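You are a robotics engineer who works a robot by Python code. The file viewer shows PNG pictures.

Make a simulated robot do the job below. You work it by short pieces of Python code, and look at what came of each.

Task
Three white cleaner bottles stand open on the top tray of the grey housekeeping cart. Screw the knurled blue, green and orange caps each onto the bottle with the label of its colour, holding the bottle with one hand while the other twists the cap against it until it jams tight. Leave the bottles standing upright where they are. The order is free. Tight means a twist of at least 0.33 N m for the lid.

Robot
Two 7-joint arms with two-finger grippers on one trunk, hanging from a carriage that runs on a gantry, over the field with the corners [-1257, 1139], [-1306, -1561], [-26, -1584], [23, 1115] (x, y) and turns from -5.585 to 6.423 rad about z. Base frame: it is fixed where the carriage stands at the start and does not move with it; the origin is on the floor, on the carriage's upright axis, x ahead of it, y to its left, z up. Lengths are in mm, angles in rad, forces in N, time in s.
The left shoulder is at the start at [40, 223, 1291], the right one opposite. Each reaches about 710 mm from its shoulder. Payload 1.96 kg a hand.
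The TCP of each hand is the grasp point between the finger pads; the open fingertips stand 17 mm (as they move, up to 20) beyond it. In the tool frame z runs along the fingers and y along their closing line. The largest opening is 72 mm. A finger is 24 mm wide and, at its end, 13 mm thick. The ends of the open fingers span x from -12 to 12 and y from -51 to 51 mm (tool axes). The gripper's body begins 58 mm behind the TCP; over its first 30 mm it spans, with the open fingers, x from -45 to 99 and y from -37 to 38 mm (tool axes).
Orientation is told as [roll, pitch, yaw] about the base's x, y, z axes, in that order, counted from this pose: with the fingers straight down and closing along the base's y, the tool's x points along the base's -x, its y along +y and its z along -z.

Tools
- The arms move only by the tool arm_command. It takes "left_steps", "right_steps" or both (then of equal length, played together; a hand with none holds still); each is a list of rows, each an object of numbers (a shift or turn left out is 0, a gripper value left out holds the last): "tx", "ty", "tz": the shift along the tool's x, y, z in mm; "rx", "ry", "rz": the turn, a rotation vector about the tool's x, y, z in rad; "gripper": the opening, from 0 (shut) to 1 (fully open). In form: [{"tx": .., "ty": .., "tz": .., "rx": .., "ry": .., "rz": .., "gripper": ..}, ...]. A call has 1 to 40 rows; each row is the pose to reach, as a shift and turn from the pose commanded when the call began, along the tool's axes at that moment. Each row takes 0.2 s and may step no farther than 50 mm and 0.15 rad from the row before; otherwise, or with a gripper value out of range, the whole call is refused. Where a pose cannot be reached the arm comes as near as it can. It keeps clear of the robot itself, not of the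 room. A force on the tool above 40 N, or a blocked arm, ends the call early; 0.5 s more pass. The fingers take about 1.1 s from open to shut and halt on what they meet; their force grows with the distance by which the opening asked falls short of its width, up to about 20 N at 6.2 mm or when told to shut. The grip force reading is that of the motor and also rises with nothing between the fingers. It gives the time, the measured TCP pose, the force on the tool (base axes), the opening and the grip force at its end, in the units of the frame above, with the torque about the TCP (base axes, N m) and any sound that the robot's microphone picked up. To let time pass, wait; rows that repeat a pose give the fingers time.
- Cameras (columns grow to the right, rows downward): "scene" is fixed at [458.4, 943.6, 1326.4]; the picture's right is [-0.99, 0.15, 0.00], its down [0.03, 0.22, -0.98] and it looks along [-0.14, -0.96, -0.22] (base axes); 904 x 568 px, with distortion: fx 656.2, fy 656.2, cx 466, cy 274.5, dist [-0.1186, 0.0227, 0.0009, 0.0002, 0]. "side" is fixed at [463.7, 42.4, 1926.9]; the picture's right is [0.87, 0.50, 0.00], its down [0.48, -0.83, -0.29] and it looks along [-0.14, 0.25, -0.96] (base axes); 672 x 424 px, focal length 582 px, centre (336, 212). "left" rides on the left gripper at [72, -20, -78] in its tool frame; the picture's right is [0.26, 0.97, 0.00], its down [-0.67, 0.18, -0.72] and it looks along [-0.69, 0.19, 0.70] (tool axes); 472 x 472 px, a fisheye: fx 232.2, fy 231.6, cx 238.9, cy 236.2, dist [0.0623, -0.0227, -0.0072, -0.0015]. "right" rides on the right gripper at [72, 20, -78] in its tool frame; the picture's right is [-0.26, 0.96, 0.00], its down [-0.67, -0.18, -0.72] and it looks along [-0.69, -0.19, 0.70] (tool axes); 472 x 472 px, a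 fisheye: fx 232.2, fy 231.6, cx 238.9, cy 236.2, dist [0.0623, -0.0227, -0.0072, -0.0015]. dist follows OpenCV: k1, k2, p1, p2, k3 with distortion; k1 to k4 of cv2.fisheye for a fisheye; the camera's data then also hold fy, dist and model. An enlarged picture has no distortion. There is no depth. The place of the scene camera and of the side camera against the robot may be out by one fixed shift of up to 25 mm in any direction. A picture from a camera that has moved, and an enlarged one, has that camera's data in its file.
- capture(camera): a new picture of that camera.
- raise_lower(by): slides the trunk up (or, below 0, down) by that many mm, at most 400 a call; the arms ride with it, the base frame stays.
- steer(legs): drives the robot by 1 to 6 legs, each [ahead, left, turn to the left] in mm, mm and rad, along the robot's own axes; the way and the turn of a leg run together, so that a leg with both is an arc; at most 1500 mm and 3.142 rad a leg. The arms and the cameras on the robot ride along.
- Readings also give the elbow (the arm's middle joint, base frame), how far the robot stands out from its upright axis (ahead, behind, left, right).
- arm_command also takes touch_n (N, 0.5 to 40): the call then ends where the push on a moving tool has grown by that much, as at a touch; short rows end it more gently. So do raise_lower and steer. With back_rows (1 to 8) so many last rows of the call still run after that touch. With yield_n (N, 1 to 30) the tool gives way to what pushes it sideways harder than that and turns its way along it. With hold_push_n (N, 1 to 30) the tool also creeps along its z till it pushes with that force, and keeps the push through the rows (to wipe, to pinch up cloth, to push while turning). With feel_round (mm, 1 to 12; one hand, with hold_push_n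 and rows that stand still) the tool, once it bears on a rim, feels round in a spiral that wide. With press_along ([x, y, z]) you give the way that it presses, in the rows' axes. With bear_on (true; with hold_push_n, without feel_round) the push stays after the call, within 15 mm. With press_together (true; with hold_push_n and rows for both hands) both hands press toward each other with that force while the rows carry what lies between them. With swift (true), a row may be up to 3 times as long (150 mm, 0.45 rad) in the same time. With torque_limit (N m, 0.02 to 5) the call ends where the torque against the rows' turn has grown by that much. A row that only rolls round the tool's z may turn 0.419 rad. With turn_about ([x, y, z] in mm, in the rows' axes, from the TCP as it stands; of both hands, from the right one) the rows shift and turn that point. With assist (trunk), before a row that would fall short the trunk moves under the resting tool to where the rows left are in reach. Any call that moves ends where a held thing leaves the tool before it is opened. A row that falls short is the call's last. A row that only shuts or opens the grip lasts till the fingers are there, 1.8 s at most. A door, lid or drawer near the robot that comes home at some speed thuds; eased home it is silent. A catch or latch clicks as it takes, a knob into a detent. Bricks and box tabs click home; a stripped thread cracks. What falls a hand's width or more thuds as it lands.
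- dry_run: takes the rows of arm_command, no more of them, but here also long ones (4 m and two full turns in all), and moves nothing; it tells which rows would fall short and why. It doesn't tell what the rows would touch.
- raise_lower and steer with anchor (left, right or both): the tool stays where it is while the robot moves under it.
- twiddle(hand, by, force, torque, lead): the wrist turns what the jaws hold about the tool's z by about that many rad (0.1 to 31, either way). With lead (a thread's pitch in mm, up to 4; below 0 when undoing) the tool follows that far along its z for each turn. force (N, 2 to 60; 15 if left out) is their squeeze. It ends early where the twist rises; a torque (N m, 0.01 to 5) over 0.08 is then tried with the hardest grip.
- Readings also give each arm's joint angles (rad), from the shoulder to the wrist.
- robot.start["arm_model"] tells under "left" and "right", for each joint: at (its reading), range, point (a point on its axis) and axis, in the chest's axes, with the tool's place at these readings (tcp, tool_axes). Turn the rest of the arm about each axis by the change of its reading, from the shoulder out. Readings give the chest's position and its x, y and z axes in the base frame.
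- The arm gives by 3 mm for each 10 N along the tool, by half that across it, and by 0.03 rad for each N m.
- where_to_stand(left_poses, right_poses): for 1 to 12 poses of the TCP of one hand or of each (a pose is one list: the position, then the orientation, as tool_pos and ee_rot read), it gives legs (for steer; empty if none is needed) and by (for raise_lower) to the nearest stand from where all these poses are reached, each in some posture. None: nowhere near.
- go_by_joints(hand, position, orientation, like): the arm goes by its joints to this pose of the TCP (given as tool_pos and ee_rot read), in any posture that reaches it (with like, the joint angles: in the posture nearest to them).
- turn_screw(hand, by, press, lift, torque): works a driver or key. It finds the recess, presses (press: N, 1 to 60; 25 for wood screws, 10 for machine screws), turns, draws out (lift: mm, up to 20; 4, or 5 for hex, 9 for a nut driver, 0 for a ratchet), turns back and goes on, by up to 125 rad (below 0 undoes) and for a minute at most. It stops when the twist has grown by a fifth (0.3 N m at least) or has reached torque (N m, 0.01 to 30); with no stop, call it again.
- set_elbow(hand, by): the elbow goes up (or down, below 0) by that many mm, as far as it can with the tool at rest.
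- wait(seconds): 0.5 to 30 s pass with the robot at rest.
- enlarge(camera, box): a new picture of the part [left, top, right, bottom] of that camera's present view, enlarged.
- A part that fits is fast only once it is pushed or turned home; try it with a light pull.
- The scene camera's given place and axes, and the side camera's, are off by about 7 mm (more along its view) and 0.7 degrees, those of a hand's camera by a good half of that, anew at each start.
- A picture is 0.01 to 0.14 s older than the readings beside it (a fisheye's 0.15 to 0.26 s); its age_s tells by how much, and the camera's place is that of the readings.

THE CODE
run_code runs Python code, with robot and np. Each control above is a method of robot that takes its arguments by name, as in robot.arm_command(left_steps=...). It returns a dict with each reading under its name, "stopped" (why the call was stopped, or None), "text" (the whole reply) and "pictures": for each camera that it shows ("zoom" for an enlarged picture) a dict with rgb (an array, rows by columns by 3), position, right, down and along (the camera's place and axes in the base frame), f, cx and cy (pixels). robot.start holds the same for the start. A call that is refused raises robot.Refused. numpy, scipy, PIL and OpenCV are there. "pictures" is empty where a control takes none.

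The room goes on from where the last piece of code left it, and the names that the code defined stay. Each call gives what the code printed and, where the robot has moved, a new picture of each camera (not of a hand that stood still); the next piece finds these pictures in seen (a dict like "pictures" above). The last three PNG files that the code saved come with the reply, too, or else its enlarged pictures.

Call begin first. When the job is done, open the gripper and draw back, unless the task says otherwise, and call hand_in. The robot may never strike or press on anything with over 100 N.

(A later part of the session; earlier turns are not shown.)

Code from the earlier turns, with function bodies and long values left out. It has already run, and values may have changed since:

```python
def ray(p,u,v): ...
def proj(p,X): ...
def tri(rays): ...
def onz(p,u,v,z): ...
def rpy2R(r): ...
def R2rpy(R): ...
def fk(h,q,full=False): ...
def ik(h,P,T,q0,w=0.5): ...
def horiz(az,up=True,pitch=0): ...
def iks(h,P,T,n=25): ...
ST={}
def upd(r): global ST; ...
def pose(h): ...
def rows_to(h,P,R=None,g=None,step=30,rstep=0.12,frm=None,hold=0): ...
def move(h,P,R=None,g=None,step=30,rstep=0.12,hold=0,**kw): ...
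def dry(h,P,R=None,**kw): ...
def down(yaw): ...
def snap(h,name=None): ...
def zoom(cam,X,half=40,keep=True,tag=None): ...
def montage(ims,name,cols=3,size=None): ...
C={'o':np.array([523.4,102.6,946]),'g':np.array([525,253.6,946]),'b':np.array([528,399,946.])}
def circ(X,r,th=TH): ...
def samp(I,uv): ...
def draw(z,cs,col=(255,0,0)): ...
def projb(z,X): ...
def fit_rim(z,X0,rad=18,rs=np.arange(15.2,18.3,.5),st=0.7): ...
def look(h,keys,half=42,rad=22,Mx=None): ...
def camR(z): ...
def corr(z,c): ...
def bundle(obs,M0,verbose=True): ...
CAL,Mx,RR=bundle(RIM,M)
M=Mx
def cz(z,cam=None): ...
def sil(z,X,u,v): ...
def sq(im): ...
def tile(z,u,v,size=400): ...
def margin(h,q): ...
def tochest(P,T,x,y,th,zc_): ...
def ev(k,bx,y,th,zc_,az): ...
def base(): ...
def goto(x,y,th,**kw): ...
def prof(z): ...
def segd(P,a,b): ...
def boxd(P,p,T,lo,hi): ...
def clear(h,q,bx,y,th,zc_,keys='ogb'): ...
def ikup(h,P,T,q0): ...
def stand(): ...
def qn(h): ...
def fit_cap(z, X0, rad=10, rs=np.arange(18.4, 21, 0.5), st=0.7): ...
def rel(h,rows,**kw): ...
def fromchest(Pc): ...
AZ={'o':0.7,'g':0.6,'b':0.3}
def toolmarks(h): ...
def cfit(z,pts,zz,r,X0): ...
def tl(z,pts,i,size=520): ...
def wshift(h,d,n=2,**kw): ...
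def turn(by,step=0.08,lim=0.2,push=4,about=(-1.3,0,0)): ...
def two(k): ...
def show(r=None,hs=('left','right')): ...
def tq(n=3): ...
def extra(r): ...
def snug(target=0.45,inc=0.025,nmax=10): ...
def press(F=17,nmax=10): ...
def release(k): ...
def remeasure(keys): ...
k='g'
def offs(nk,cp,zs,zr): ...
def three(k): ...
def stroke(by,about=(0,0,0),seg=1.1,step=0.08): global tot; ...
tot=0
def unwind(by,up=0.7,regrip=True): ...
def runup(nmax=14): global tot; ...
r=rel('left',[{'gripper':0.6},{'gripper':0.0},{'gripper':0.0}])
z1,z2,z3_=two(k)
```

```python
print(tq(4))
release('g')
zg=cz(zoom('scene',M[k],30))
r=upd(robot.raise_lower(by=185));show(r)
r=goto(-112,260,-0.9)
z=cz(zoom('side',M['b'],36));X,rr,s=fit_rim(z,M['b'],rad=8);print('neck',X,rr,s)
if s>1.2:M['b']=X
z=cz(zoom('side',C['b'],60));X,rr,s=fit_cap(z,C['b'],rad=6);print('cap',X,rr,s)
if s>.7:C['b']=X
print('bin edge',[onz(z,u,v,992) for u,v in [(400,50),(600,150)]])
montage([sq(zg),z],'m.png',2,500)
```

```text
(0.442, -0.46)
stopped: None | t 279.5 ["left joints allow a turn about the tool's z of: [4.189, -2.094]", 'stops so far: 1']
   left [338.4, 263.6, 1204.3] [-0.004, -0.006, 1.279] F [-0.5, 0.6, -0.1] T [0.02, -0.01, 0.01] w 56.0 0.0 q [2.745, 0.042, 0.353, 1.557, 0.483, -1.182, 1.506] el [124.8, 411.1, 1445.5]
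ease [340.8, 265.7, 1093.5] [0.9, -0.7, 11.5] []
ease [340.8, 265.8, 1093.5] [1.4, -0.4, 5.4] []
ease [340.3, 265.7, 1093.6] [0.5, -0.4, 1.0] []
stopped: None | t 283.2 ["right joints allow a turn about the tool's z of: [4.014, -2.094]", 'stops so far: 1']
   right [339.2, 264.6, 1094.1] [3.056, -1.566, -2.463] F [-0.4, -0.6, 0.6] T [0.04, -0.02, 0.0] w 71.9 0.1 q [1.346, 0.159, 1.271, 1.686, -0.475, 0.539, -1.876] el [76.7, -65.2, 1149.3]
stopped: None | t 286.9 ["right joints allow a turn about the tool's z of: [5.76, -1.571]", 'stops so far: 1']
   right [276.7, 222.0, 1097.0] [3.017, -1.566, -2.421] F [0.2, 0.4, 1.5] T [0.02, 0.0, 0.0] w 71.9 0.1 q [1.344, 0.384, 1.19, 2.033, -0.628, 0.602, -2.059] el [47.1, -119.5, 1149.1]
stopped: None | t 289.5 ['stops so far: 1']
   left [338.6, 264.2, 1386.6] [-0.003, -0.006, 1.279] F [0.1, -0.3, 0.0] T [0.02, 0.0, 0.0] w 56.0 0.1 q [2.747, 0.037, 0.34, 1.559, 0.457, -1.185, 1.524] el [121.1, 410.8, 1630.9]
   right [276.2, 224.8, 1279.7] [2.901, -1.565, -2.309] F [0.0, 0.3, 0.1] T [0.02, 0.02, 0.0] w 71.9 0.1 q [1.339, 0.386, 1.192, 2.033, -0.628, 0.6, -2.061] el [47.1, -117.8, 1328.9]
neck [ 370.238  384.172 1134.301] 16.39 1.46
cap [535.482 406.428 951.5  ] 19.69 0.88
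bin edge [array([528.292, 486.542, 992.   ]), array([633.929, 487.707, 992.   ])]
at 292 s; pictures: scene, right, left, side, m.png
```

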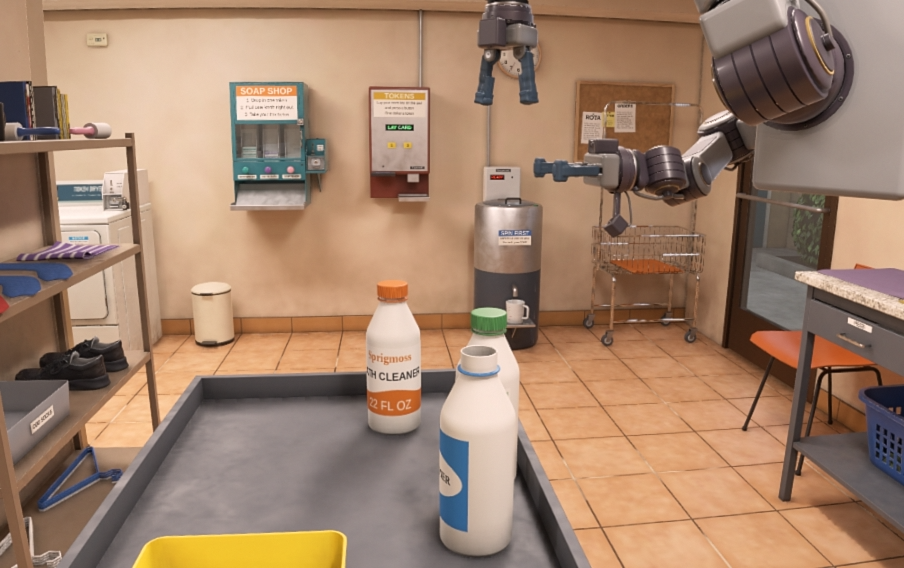

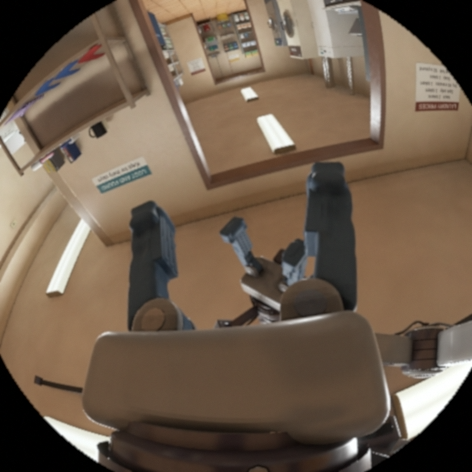

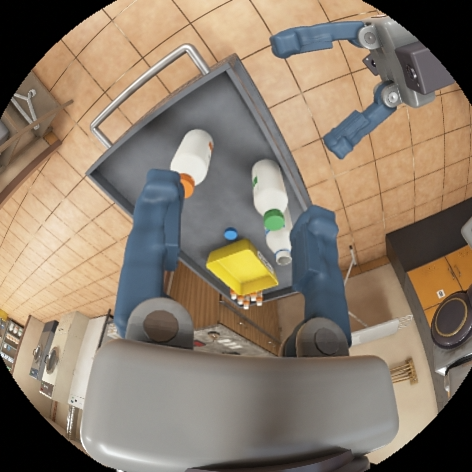

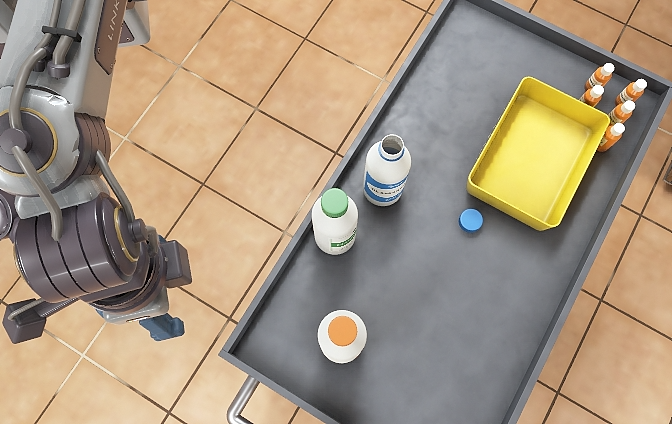

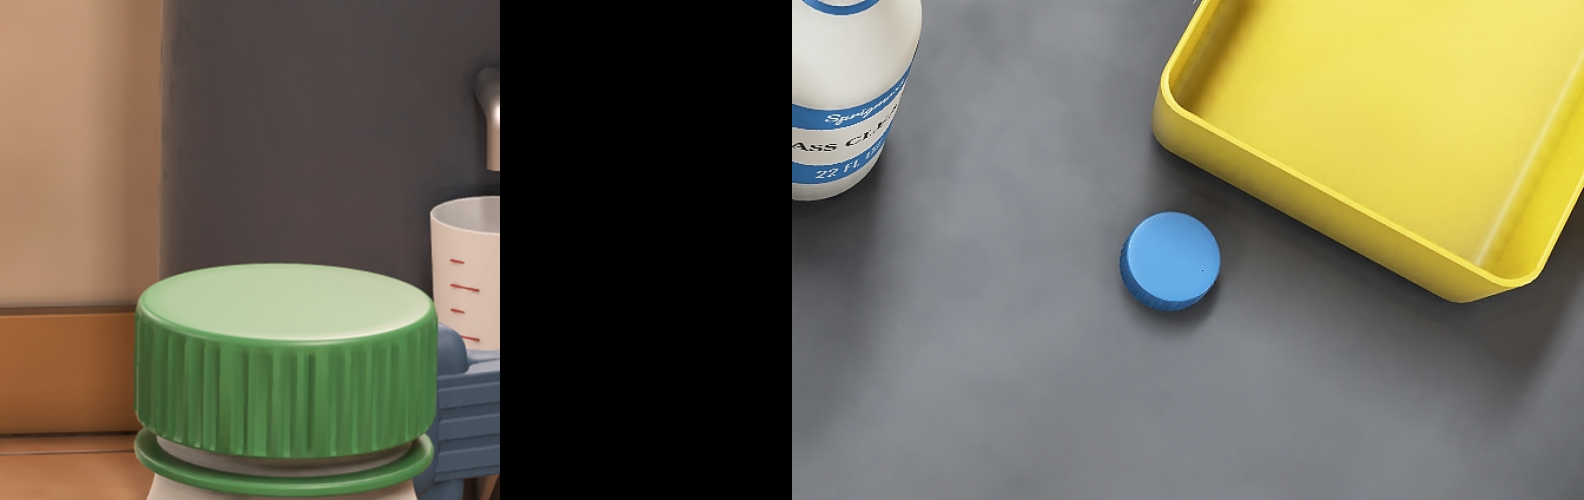

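```python
k='b'
r=goto(-12,455,-1.1);show(r);print(stand())
r=move('left',[*C[k][:2],1280],down(1.0));show(r,['left'])
r=move('left',[*C[k][:2],1160],down(np.pi/2),g=0.75);show(r,['left'])
r=move('left',[*C[k][:2],1040],down(np.pi/2),step=20);show(r,['left']);print(clear('left',qn('left'),*stand())[0])
r=move('left',[C[k][0],C[k][1]-0.8,975],down(np.pi/2),step=6,touch_n=2.5);show(r,['left'])
zb_=cz(zoom('left',C[k],70));X,rr,s=fit_cap(zb_,C[k]);print(X,rr,s,X-pose('left')[0])
zs_=cz(zoom('scene',C[k]+[0,0,70],90))
montage([draw(zb_,[(zb_['X'],zb_['r'])]),sq(zs_)],'m.png',3,500)
```

```text
stopped: None | t 294.1 ['stops so far: 1']
   left [323.5, 155.9, 1390.1] [-0.002, -0.007, 0.547] F [0.1, -0.1, 0.2] T [0.0, 0.01, 0.03] w 56.0 0.0 q [2.749, 0.035, 0.339, 1.555, 0.457, -1.189, 1.522] el [259.7, 409.6, 1627.4]
   right [249.3, 166.9, 1282.5] [3.05, -1.566, 3.092] F [0.9, 0.1, 0.3] T [0.01, -0.01, 0.0] w 71.9 0.0 q [1.342, 0.386, 1.194, 2.037, -0.625, 0.602, -2.059] el [-152.9, 69.1, 1333.0]
(np.float64(-14.3), np.float64(452.6), np.float64(-1.099), 1399.0)
stopped: None | t 297.1 ["left joints allow a turn about the tool's z of: [4.712, -1.745]", 'stops so far: 1']
   left [535.2, 407.9, 1278.4] [0.0, 0.001, 0.995] F [0.8, -0.3, 0.4] T [0.03, 0.0, 0.01] w 56.0 0.1 q [2.96, 0.508, -0.508, 1.887, 0.475, -0.77, 1.124] el [354.1, 524.9, 1612.5]
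stopped: None | t 299.6 ["left joints allow a turn about the tool's z of: [5.236, -1.571]", 'stops so far: 1']
   left [534.6, 405.4, 1160.2] [-0.002, 0.0, 1.574] F [0.2, 0.6, -0.6] T [-0.01, 0.02, -0.02] w 54.0 0.0 q [2.702, 0.794, -0.374, 1.876, 0.511, -0.426, 1.693] el [419.3, 518.7, 1546.3]
stopped: None | t 301.4 ["left joints allow a turn about the tool's z of: [5.76, -1.571]", 'stops so far: 1']
   left [535.6, 405.8, 1040.9] [0.002, -0.003, 1.574] F [0.0, -0.1, 0.1] T [0.03, 0.03, 0.02] w 54.0 0.0 q [2.14, 0.932, -0.11, 1.658, 0.36, -0.248, 1.695] el [456.1, 488.2, 1460.2]
{'o': ('cam', 171), 'g': ('cam', 131), 'b': ('body', 94)}
stopped: None | t 304.6 ["left joints allow a turn about the tool's z of: [6.109, -1.571]", 'stops so far: 1']
   left [536.4, 406.2, 974.4] [0.002, -0.001, 1.574] F [0.5, 0.0, 0.5] T [0.01, 0.0, 0.02] w 54.0 0.1 q [1.759, 0.908, 0.075, 1.463, 0.23, -0.223, 1.733] el [458.7, 464.3, 1401.2]
[536.357 405.997 951.5  ] 19.79 0.83 [ -0.043  -0.203 -22.9  ]
at 305 s; pictures: scene, right, left, side, m.png
```

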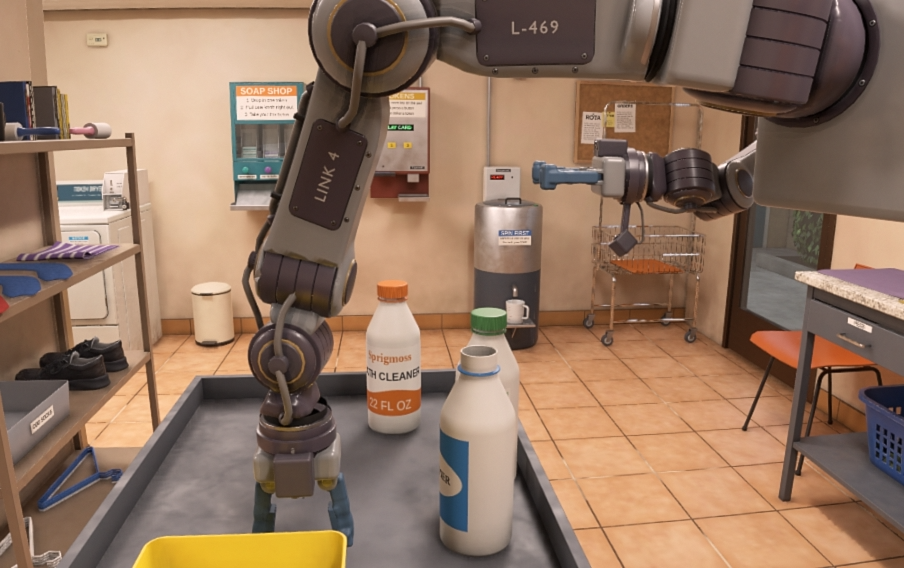

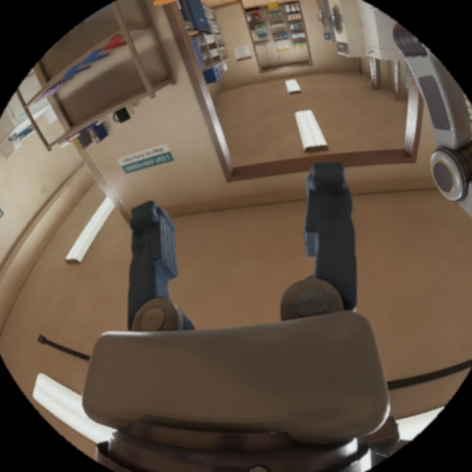

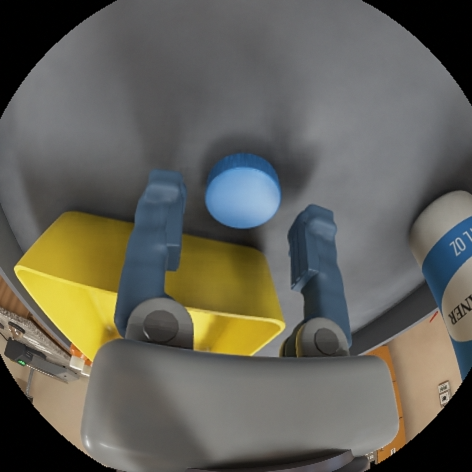

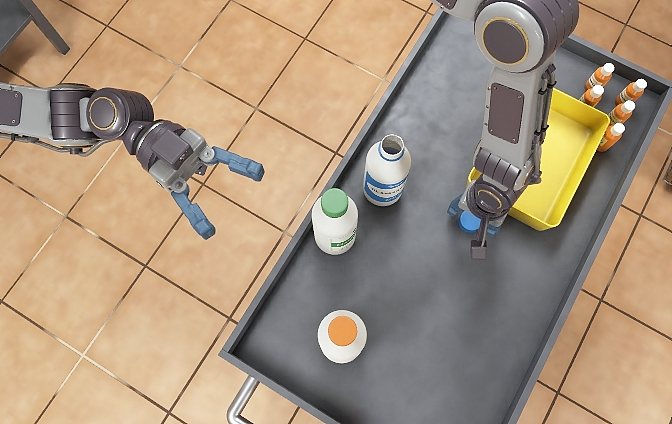

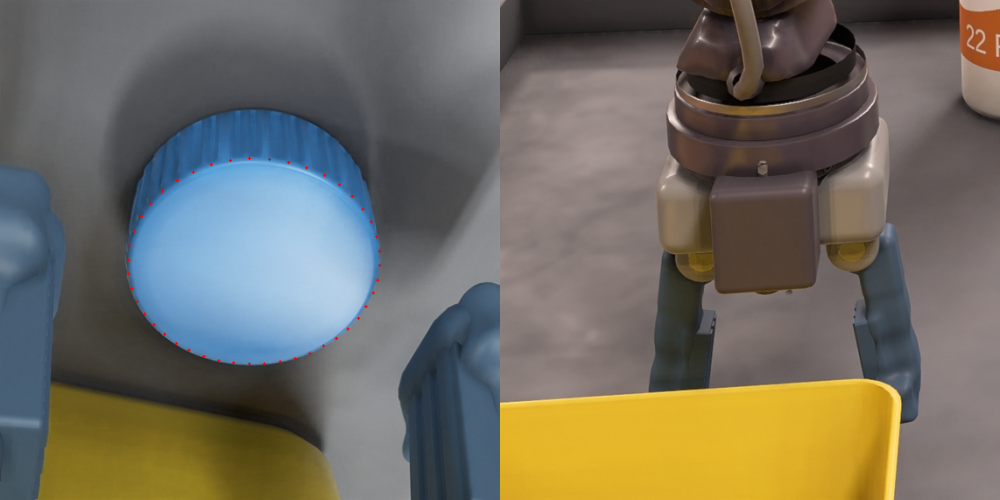

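```python
r=wshift('left',[-0.7,-0.3,-14],4,touch_n=2.5);show(r,['left'])
assert not r['stopped']
r=rel('left',[{'tz':1.0*i} for i in range(1,13)],touch_n=2.5);show(r,['left'])
assert pose('left')[0][2]<957
z0=cz(zoom('left',C[k],80))
r=rel('left',[{'tz':-1.3},{'tz':-1.3}]);show(r,['left'])
r=rel('left',[{'gripper':0.0}]*3);show(r,['left'])
r=rel('left',[{'tz':-6*i} for i in range(1,11)],touch_n=4);show(r,['left'])
zl=cz(zoom('left',pose('left')[0]-[0,0,5],80));zs_=cz(zoom('scene',pose('left')[0],50))
montage([z0,zl,sq(zs_)],'m.png',3,500)
```

```text
stopped: None | t 305.9 ["left joints allow a turn about the tool's z of: [6.283, -1.571]", 'stops so far: 1']
   left [534.6, 405.9, 959.4] [0.002, -0.001, 1.574] F [-0.5, 0.3, -0.3] T [0.01, 0.0, 0.03] w 54.0 0.0 q [1.681, 0.892, 0.113, 1.414, 0.204, -0.223, 1.747] el [459.7, 459.9, 1389.0]
stopped: stopped in row 9 (left hand): the force on the tool changed by as much as was asked; the commanded pose now lies on the row's line, as far along as the tool got | t 308.2 ["left joints allow a turn about the tool's z of: [6.283, -1.571]", 'stops so far: 1']
   left [535.9, 405.6, 954.6] [0.0, -0.001, 1.574] F [0.4, 0.1, 1.2] T [0.01, -0.05, 0.03] w 54.0 0.0 q [1.644, 0.885, 0.129, 1.389, 0.192, -0.225, 1.754] el [458.9, 459.1, 1383.2]
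stopped: None | t 308.8 ["left joints allow a turn about the tool's z of: [6.283, -1.571]", 'stops so far: 1']
   left [536.7, 404.4, 953.8] [0.0, -0.001, 1.574] F [0.4, 0.8, -0.5] T [-0.03, -0.01, 0.0] w 54.0 0.1 q [1.649, 0.887, 0.127, 1.393, 0.194, -0.225, 1.752] el [457.8, 460.9, 1384.5]
stopped: None | t 310.1 ["left joints allow a turn about the tool's z of: [6.283, -1.571]", 'stops so far: 1']
   left [536.7, 404.4, 953.8] [0.001, -0.002, 1.569] F [-0.1, 0.1, -0.5] T [0.0, 0.01, -0.03] w 38.5 19.9 q [1.649, 0.887, 0.126, 1.393, 0.194, -0.225, 1.749] el [457.8, 460.9, 1384.5]
stopped: None | t 313.0 ["left joints allow a turn about the tool's z of: [5.76, -1.571]", 'stops so far: 1']
   left [536.5, 405.8, 1014.5] [0.001, -0.002, 1.569] F [0.1, -0.2, 0.9] T [0.02, -0.05, 0.0] w 38.5 19.9 q [1.997, 0.937, -0.028, 1.592, 0.323, -0.229, 1.696] el [459.2, 481.3, 1437.9]
at 313 s; pictures: scene, left, side, m.png
```

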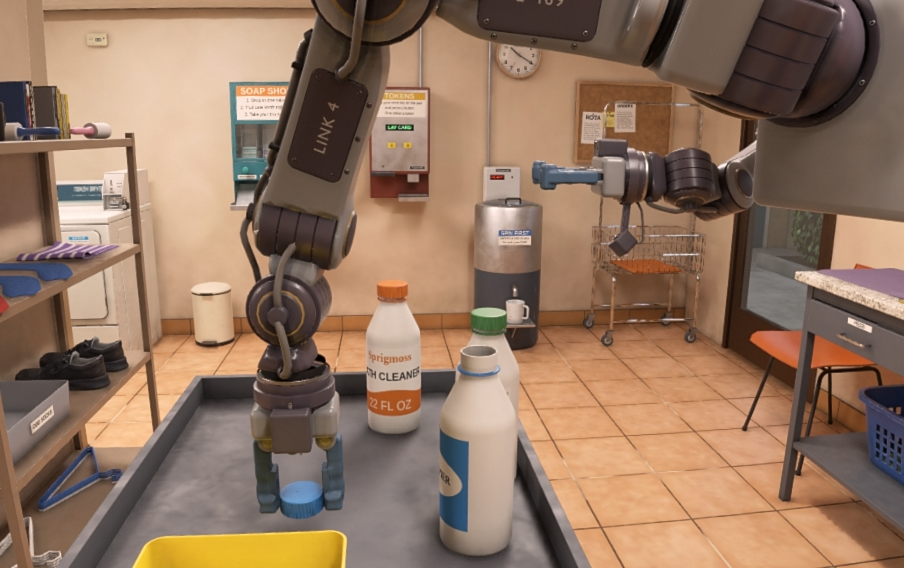

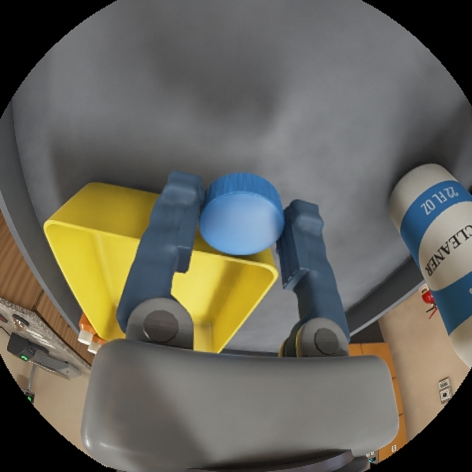

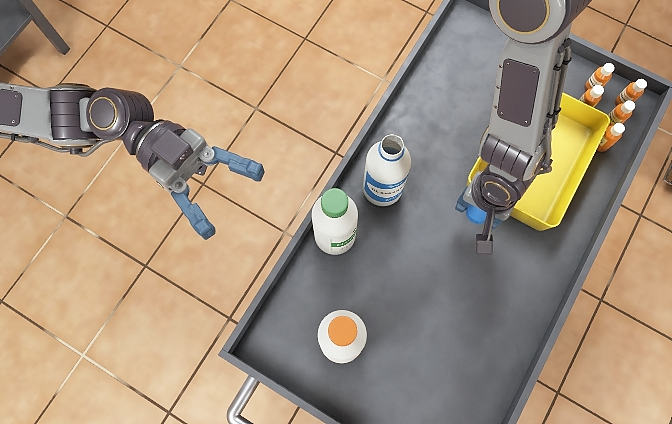

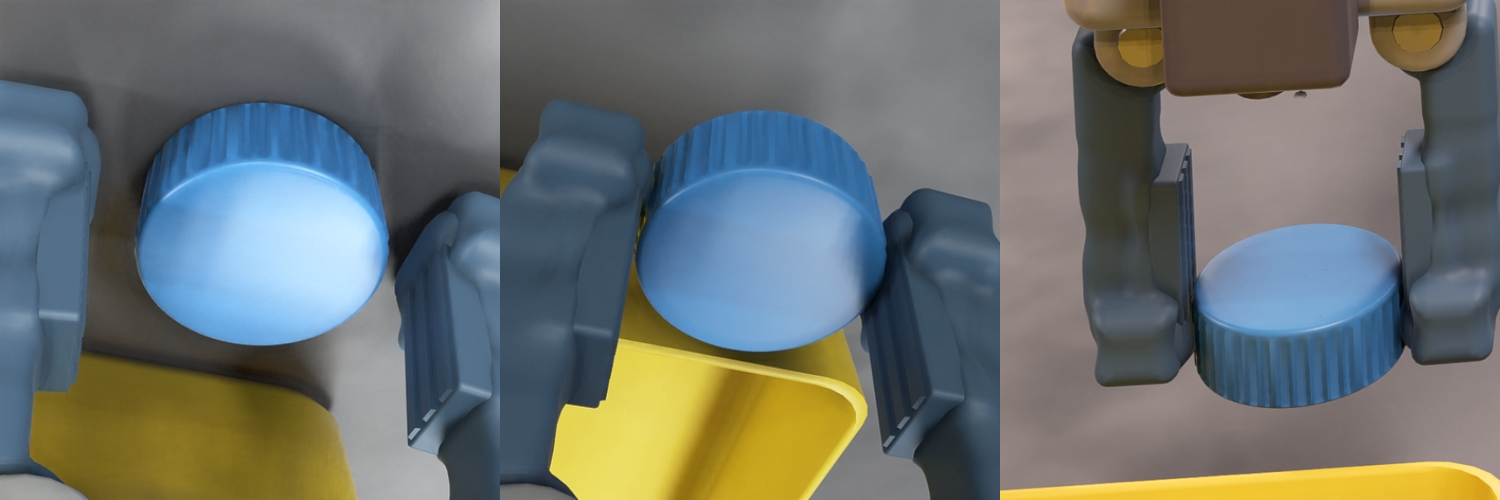

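```python
p,T=pose('left')
r=move('left',[p[0],p[1],1200],T,step=20);show(r,['left'])
P=fromchest([410,300,20]);print(dry('left',P,down(2.3+base()[2])))
r=move('left',P,down(2.3+base()[2]));show(r,['left'])
r=goto(-48,556,-0.76);show(r);print(stand())
st=list(stand());st[3]=1216
print(clear('right',qn('right'),*st)[0],clear('left',qn('left'),*st)[0])
```

```text
stopped: None | t 315.5 ["left joints allow a turn about the tool's z of: [5.236, -1.571]", 'stops so far: 1']
   left [534.8, 406.6, 1200.7] [0.001, -0.002, 1.569] F [0.0, -0.4, 0.0] T [0.03, 0.02, -0.03] w 38.5 20.4 q [2.84, 0.74, -0.401, 1.897, 0.585, -0.525, 1.665] el [402.9, 531.6, 1568.7]
every row is in reach
stopped: None | t 318.3 ["left joints allow a turn about the tool's z of: [6.109, -1.92]", 'stops so far: 1']
   left [439.0, 224.5, 1420.4] [-0.001, 0.003, 1.198] F [0.7, 0.0, -0.9] T [-0.01, -0.02, 0.02] w 38.5 19.6 q [2.806, 0.169, 0.059, 1.473, 0.651, -1.279, 1.669] el [291.9, 441.4, 1634.3]
stopped: None | t 320.7 ['stops so far: 1']
   left [456.1, 496.5, 1420.8] [-0.003, 0.003, 1.545] F [-0.3, -0.4, -0.7] T [0.0, 0.02, 0.03] w 38.5 20.0 q [2.806, 0.168, 0.058, 1.473, 0.653, -1.276, 1.67] el [244.4, 647.0, 1633.4]
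   right [296.5, 376.6, 1281.6] [3.058, -1.565, -2.854] F [0.3, 0.6, 0.2] T [0.02, 0.0, 0.02] w 71.9 0.0 q [1.344, 0.386, 1.196, 2.037, -0.625, 0.604, -2.058] el [-46.3, 149.5, 1334.0]
(np.float64(-46.5), np.float64(560.6), np.float64(-0.759), 1399.6)
{'o': ('cam', 251), 'g': ('cam', 73), 'b': ('cam', 93)} {'o': ('cam', 309), 'g': ('cam', 205), 'b': ('cam', 157)}
at 321 s; pictures: scene, right, left, side
```

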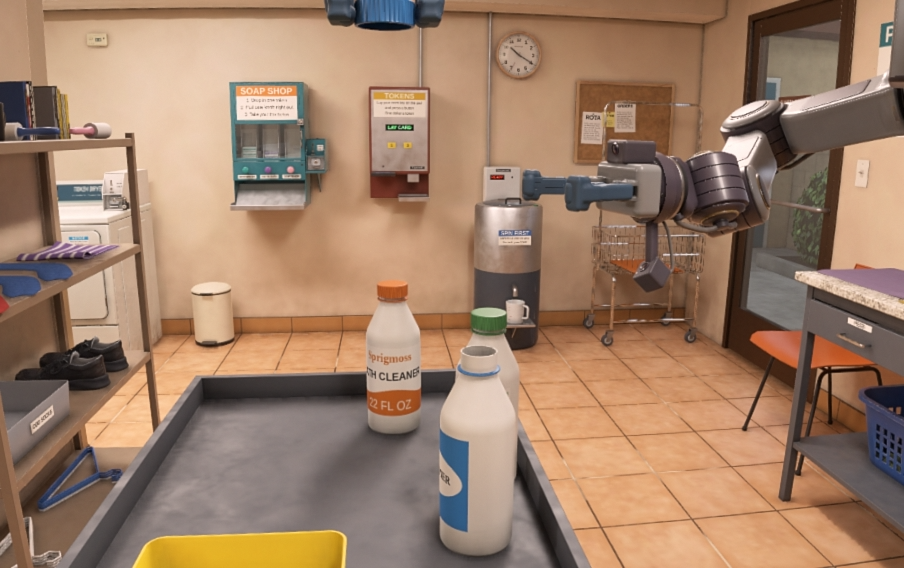

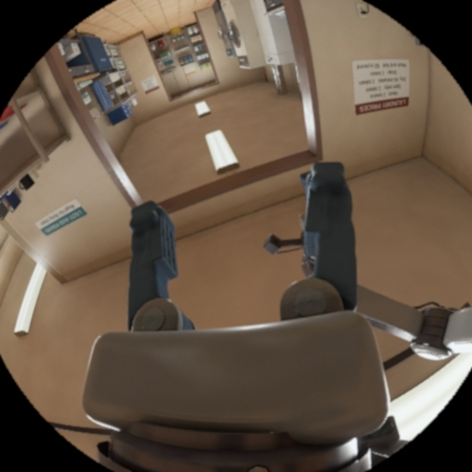

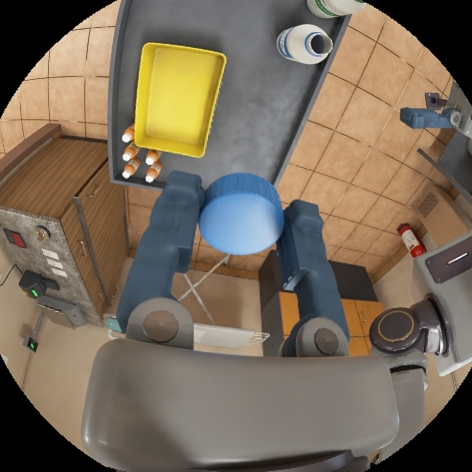

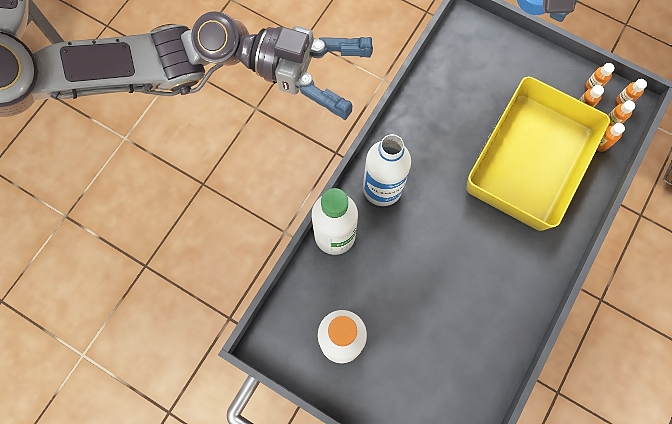

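```python
r=upd(robot.raise_lower(by=-183));show(r)
AZ['b']=0.2;H=horiz(AZ[k],False);P=np.r_[M[k][:2],1093.5]
r=move('right',P-55*H[:,2],H,step=6,touch_n=2.5,hold=1);show(r,['right']);print(clear('right',qn('right'),*stand())[0])
z1=cz(zoom('side',P-25*H[:,2],70))
assert not r['stopped']
r=move('right',P+1.5*H[:,2],H,step=5,touch_n=2.0);show(r,['right']);print(pose('right')[1]);print(clear('right',qn('right'),*stand())[0])
z2=cz(zoom('side',P,45));z3_=cz(zoom('right',P,120))
print(fit_rim(z2,M[k],rad=5))
montage([sq(z1),sq(draw(z2,toolmarks('right')+[(M[k],RR)])),z3_],'m.png',3,520)
```

```text
stopped: None | t 323.6 ['stops so far: 1']
   left [456.8, 497.9, 1238.1] [-0.003, 0.003, 1.545] F [0.4, 0.1, 0.5] T [-0.02, 0.0, 0.01] w 38.5 20.1 q [2.805, 0.171, 0.063, 1.475, 0.661, -1.272, 1.665] el [242.7, 649.2, 1450.7]
   right [296.6, 378.0, 1099.2] [3.041, -1.565, -2.836] F [0.8, 0.1, -0.9] T [0.01, -0.01, 0.0] w 71.9 0.1 q [1.342, 0.386, 1.192, 2.035, -0.628, 0.602, -2.059] el [-45.2, 148.3, 1148.2]
stopped: None | t 325.1 ["right joints allow a turn about the tool's z of: [5.76, -1.745]", 'stops so far: 1']
   right [318.2, 373.3, 1093.0] [1.695, -1.57, -1.496] F [0.0, -0.4, 0.4] T [0.02, 0.02, 0.01] w 71.9 0.2 q [1.351, 0.344, 1.204, 1.936, -0.581, 0.572, -1.988] el [-36.0, 154.1, 1154.1]
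{'o': ('body', 235), 'g': ('body', 54), 'b': ('cam', 75)}
stopped: None | t 327.8 ["right joints allow a turn about the tool's z of: [4.189, -2.094]", 'stops so far: 1']
   right [370.8, 383.7, 1094.0] [2.059, -1.571, -1.86] F [0.8, 1.0, -0.6] T [-0.02, 0.01, 0.02] w 71.9 0.1 q [1.353, 0.18, 1.269, 1.689, -0.468, 0.529, -1.864] el [-0.4, 181.1, 1152.0]
[[-0.    -0.198  0.98 ]
 [-0.     0.98   0.198]
 [-1.    -0.    -0.   ]]
{'o': ('body', 215), 'g': ('body', 34), 'b': ('cam', 21)}
(array([ 370.242,  384.096, 1134.301]), np.float64(16.39), np.float64(1.43))
at 328 s; pictures: scene, right, left, side, m.png
```

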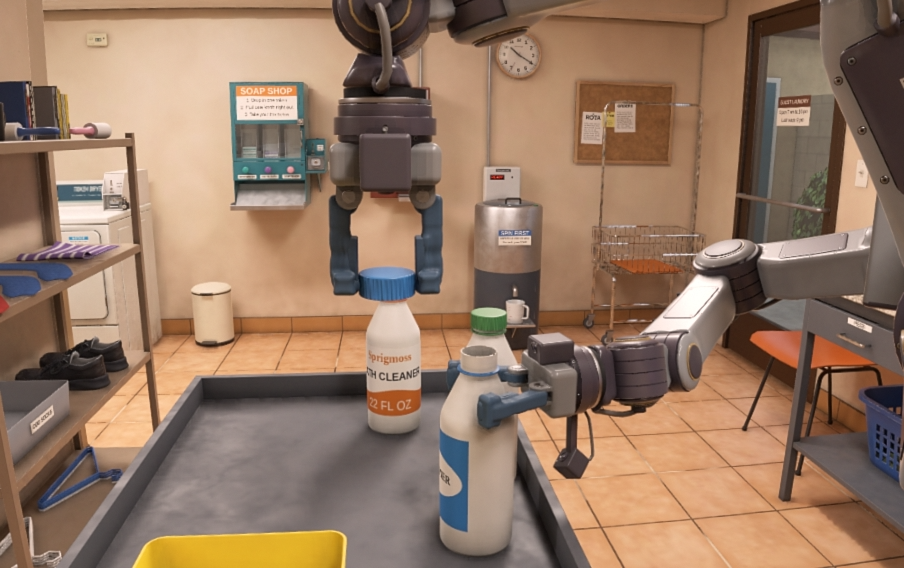

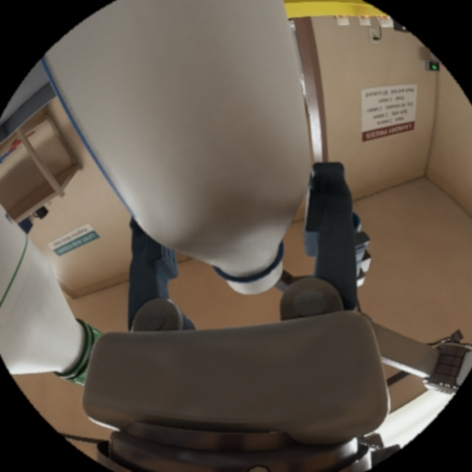

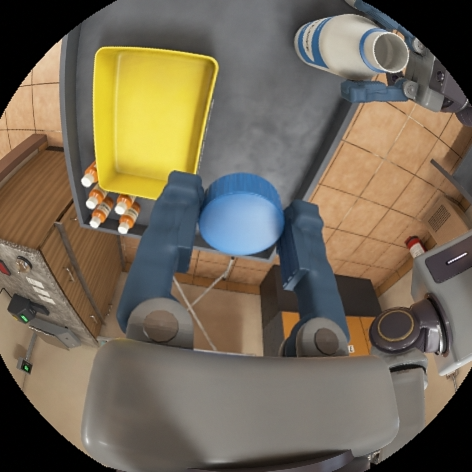

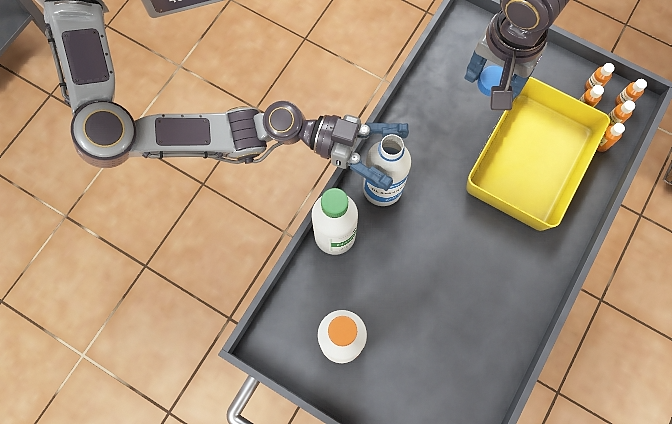

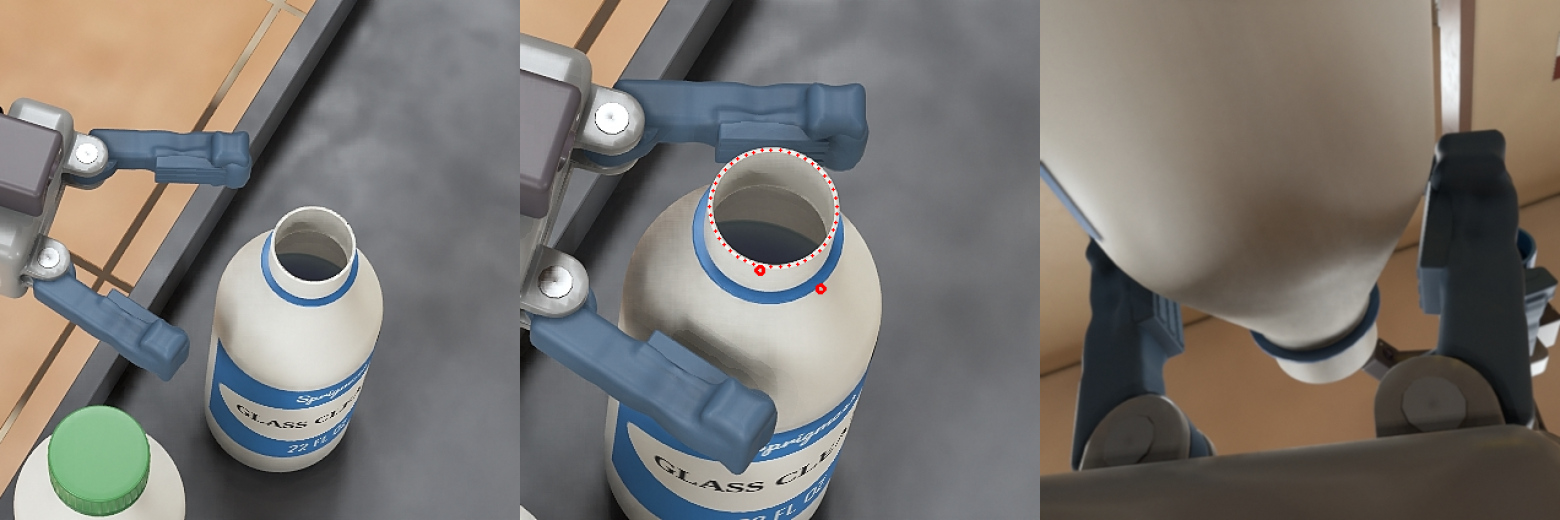

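```python
r=rel('right',[{'tx':0.8,'ty':0.4,'gripper':g} for g in (1,0.95,0.9,0.86,0.82,0.78,0.74,0.7,0.6,0.3,0.0,0.0)]);show(r,['right'])
z2=cz(zoom('side',P,45));X,rr,s=fit_rim(z2,M[k],rad=6);print(X,rr,s);M[k]=X
YAW=1.55
r=move('left',[*M[k][:2],1215],down(YAW),step=20);show(r,['left'])
r=move('left',[*M[k][:2],1163],down(YAW),step=8,touch_n=3);show(r)
def three(k):
    N=M[k]+[0,0,3]
    return cz(zoom('scene',N,34)),cz(zoom('right',N,45)),cz(zoom('left',N+[0,0,3],60))
z1,z2,z3_=three(k)
montage([sq(z1),z2,z3_],'m.png',3,520)
```

```text
stopped: None | t 330.5 ["right joints allow a turn about the tool's z of: [4.189, -2.094]", 'stops so far: 1']
   right [370.6, 384.0, 1091.6] [1.243, -1.57, -1.04] F [0.6, 0.2, -1.2] T [0.01, 0.06, -0.02] w 59.6 19.0 q [1.351, 0.178, 1.267, 1.688, -0.468, 0.529, -1.864] el [-1.8, 182.0, 1149.4]
[ 370.255  384.075 1134.301] 16.39 1.43
stopped: None | t 332.7 ["left joints allow a turn about the tool's z of: [6.283, -1.396]", 'stops so far: 1']
   left [367.8, 382.4, 1213.5] [-0.003, 0.003, 1.545] F [0.1, -0.1, -0.8] T [0.0, -0.01, -0.03] w 38.5 20.2 q [2.69, 0.052, 0.461, 1.45, 0.733, -1.21, 2.002] el [235.2, 598.0, 1436.7]
stopped: None | t 335.3 ["left joints allow a turn about the tool's z of: [4.363, -1.222]", 'stops so far: 1']
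   left [371.7, 385.5, 1164.6] [0.006, 0.001, 1.556] F [0.0, 1.3, 0.6] T [0.01, -0.01, -0.02] w 38.5 19.6 q [2.606, 0.126, 0.506, 1.557, 0.721, -1.038, 2.058] el [259.1, 601.1, 1428.5]
   right [370.5, 384.0, 1091.7] [1.342, -1.568, -1.141] F [0.3, -0.2, 0.4] T [-0.03, 0.02, 0.01] w 59.6 18.8 q [1.353, 0.178, 1.267, 1.688, -0.469, 0.529, -1.864] el [-3.0, 185.0, 1152.2]
at 335 s; pictures: scene, right, left, side, m.png
```

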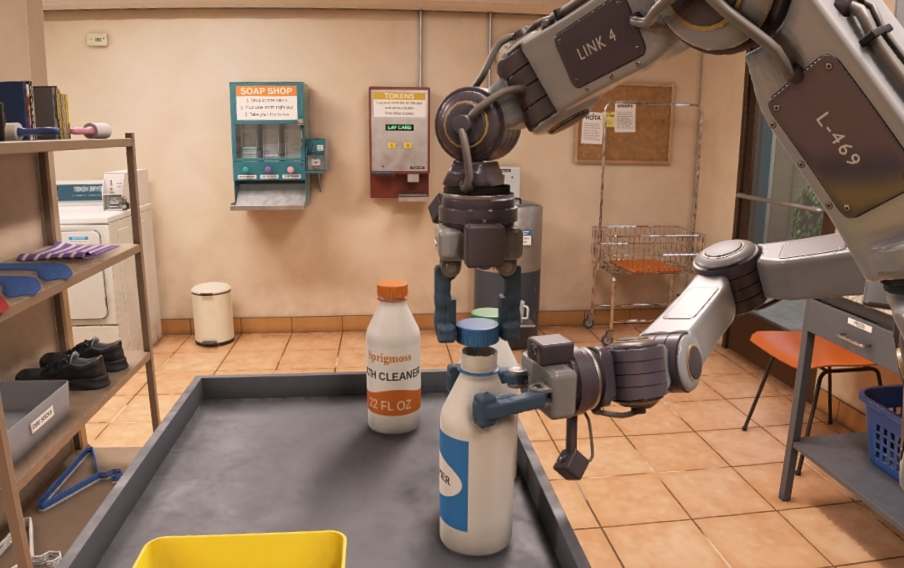

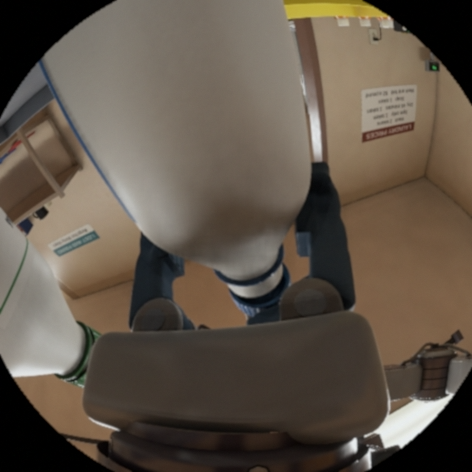

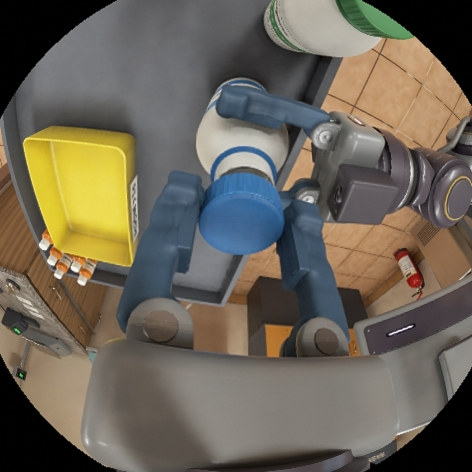

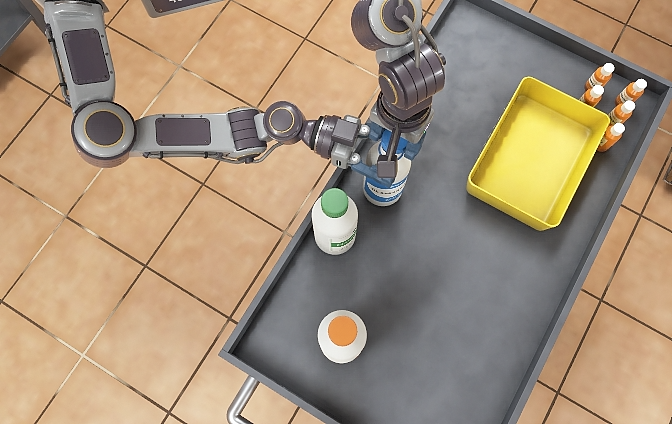

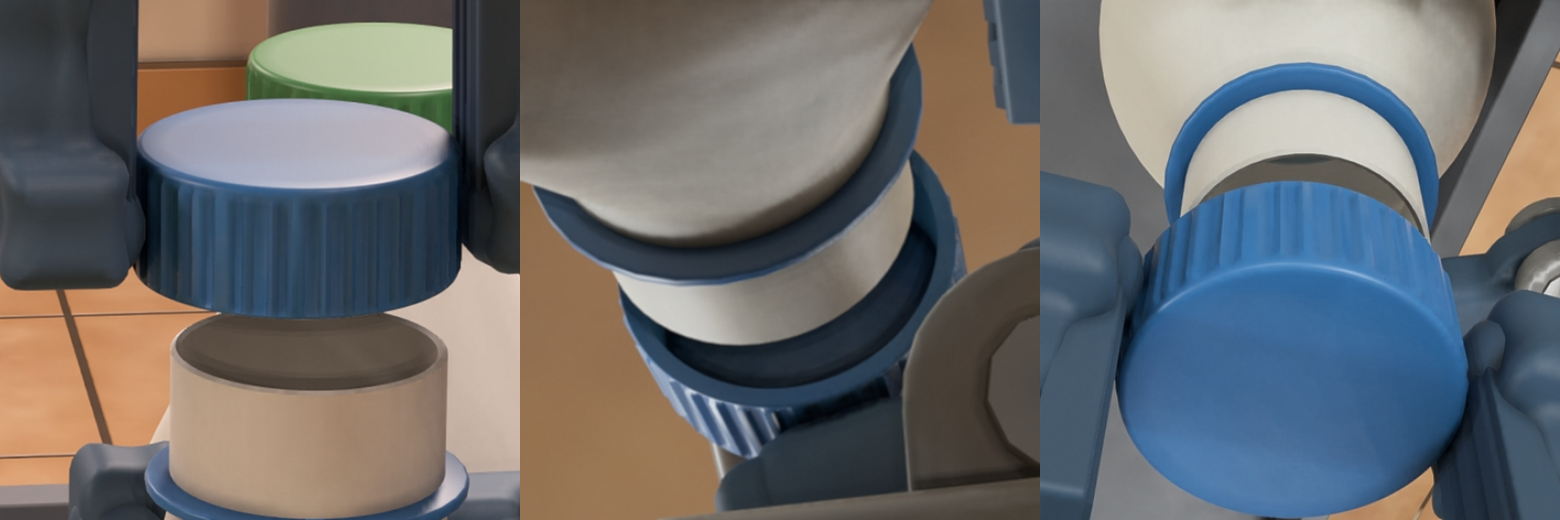

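```python
nk=[[(170,350),(448,353),(309,396),(220,315),(400,316)],[(615,278),(660,322),(730,345),(800,335),(860,297),(902,240),(912,190)],[(1200,200),(1245,166),(1305,152),(1370,168),(1420,215)]]
cp=[[(136,272),(200,308),(300,318),(400,306),(460,272)],[(622,300),(645,355),(700,395),(760,408),(830,395),(890,357),(935,300),(955,235),(940,180)],[(1160,240),(1215,197),(1290,180),(1370,196),(1430,245)]]
offs(nk,cp,(z1,z2,z3_),(1143,1144,1145,1146))
```

```text
scene [370.616 384.354] 0.46 [(1143, array([ 1. , -6.4])), (1144, array([ 1.5, -3.4])), (1145, array([ 2. , -0.5])), (1146, array([2.5, 2.4]))]
right [368.592 384.469] 0.31 [(1143, array([0.7, 1. ])), (1144, array([1.2, 0.9])), (1145, array([1.7, 0.9])), (1146, array([2.1, 0.9]))]
left [370.509 385.857] 0.13 [(1143, array([1.1, 2.2])), (1144, array([1.3, 1.7])), (1145, array([1.4, 1.2])), (1146, array([1.6, 0.7]))]
at 335 s; pictures: none, as the robot has not moved
```

```python
r=wshift('left',[-1.7,-1.0,-8.7],4,touch_n=3);show(r,['left'])
z1,z2,z3_=three(k)
montage([sq(z1),z2,z3_],'m.png',3,520)
```

```text
stopped: None | t 336.5 ["left joints allow a turn about the tool's z of: [4.363, -1.222]", 'stops so far: 1']
   left [369.6, 384.2, 1154.8] [0.006, 0.001, 1.556] F [0.1, 0.4, 0.0] T [-0.01, 0.03, 0.01] w 38.5 20.1 q [2.594, 0.134, 0.518, 1.58, 0.717, -1.009, 2.075] el [263.3, 603.7, 1423.9]
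at 337 s; pictures: scene, left, side, m.png
```

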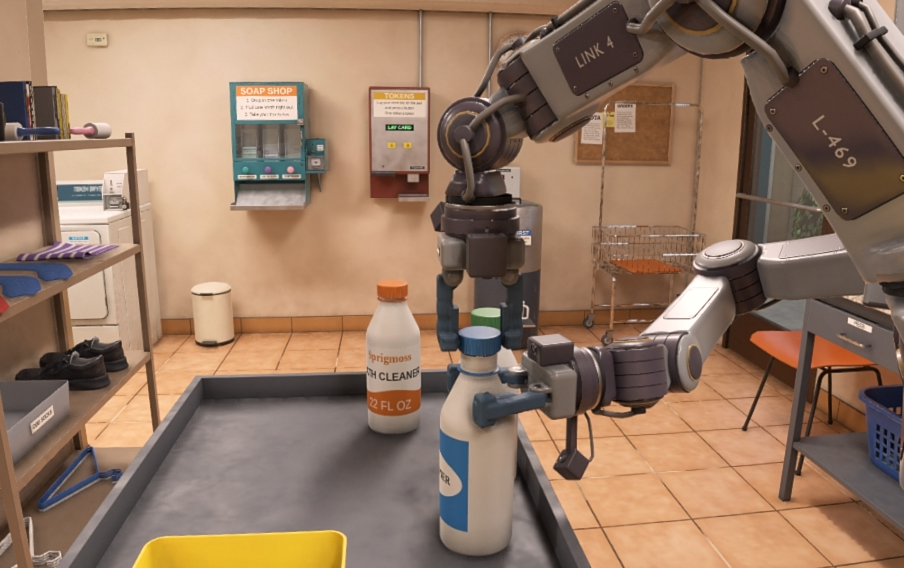

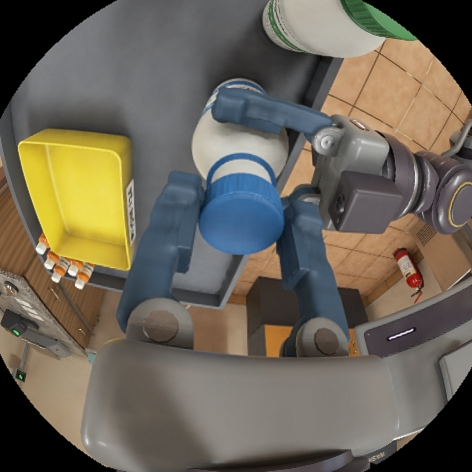

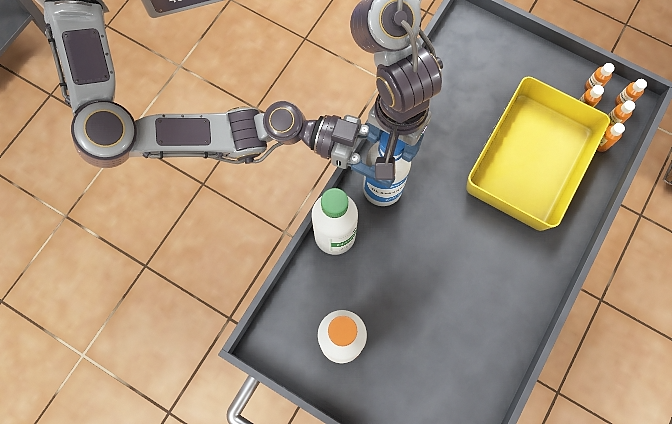

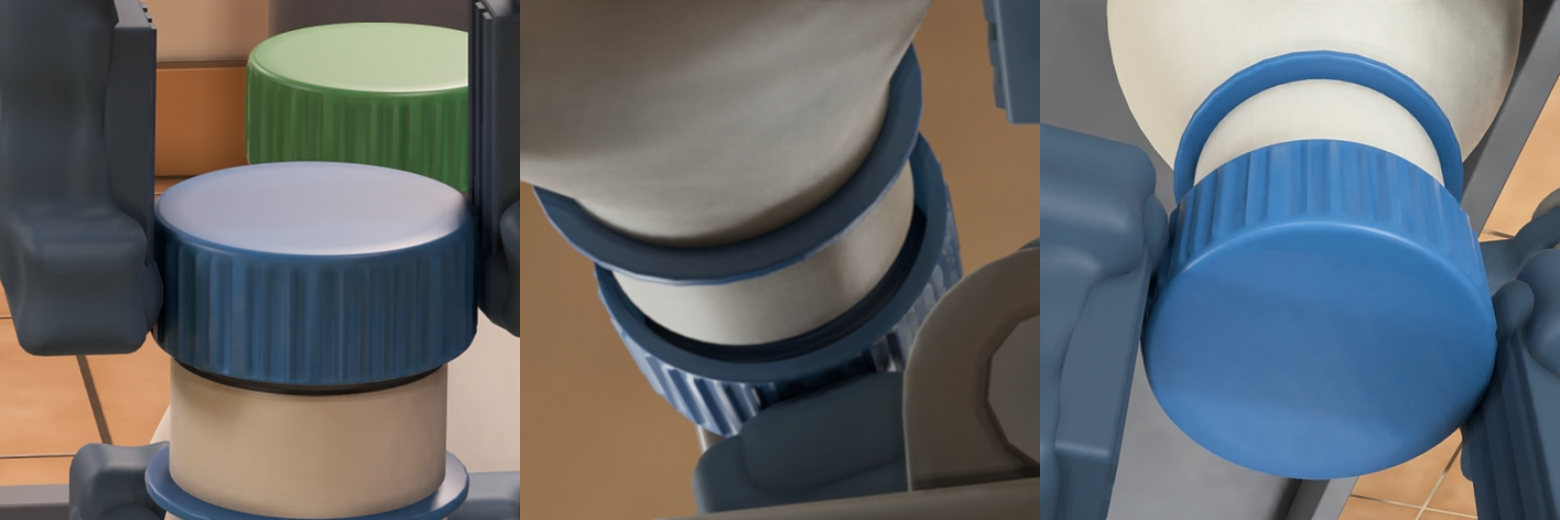

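```python
nk=[[],[(615,278),(660,322),(730,345),(800,335),(860,297),(902,240),(912,190)],[]]
cp=[[],[(598,275),(620,328),(670,368),(740,383),(810,372),(875,337),(925,275),(947,210),(935,160)],[]]
offs(nk,cp,(z1,z2,z3_),(1136,1136.5,1137))
r=wshift('left',[0.6,-0.1,0],1);show(r,['left'])
r=rel('left',[{'tz':0.8*i} for i in range(1,21)],touch_n=3);show(r)
z1,z2,z3_=three(k)
montage([sq(z1),z2,z3_],'m.png',3,520)
```

```text
right [368.587 384.475] 0.31 [(1136, array([-0.1,  0.4])), (1136.5, array([0.2, 0.4])), (1137, array([0.4, 0.4]))]
stopped: None | t 337.1 ["left joints allow a turn about the tool's z of: [4.363, -1.222]", 'stops so far: 1']
   left [370.7, 384.2, 1154.9] [0.008, 0.001, 1.556] F [-0.3, -0.4, -0.1] T [-0.02, 0.04, -0.03] w 38.5 20.0 q [2.592, 0.133, 0.517, 1.576, 0.717, -1.011, 2.072] el [263.3, 603.7, 1423.9]
stopped: stopped in row 15 (left hand): the force on the tool changed by as much as was asked; the commanded pose now lies on the row's line, as far along as the tool got | t 340.7 ["left joints allow a turn about the tool's z of: [4.363, -1.222]", 'stops so far: 1']
   left [371.9, 384.0, 1143.8] [0.008, 0.001, 1.556] F [-0.4, 0.2, 0.1] T [0.0, 0.01, 0.01] w 38.5 20.4 q [2.569, 0.143, 0.524, 1.593, 0.71, -0.972, 2.084] el [265.5, 604.3, 1418.8]
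   right [370.5, 384.9, 1092.8] [1.49, -1.569, -1.29] F [-0.3, -0.9, 0.2] T [0.03, -0.02, 0.0] w 59.1 18.1 q [1.353, 0.178, 1.267, 1.688, -0.468, 0.529, -1.862] el [-3.0, 185.0, 1152.2]
at 341 s; pictures: scene, right, left, side, m.png
```

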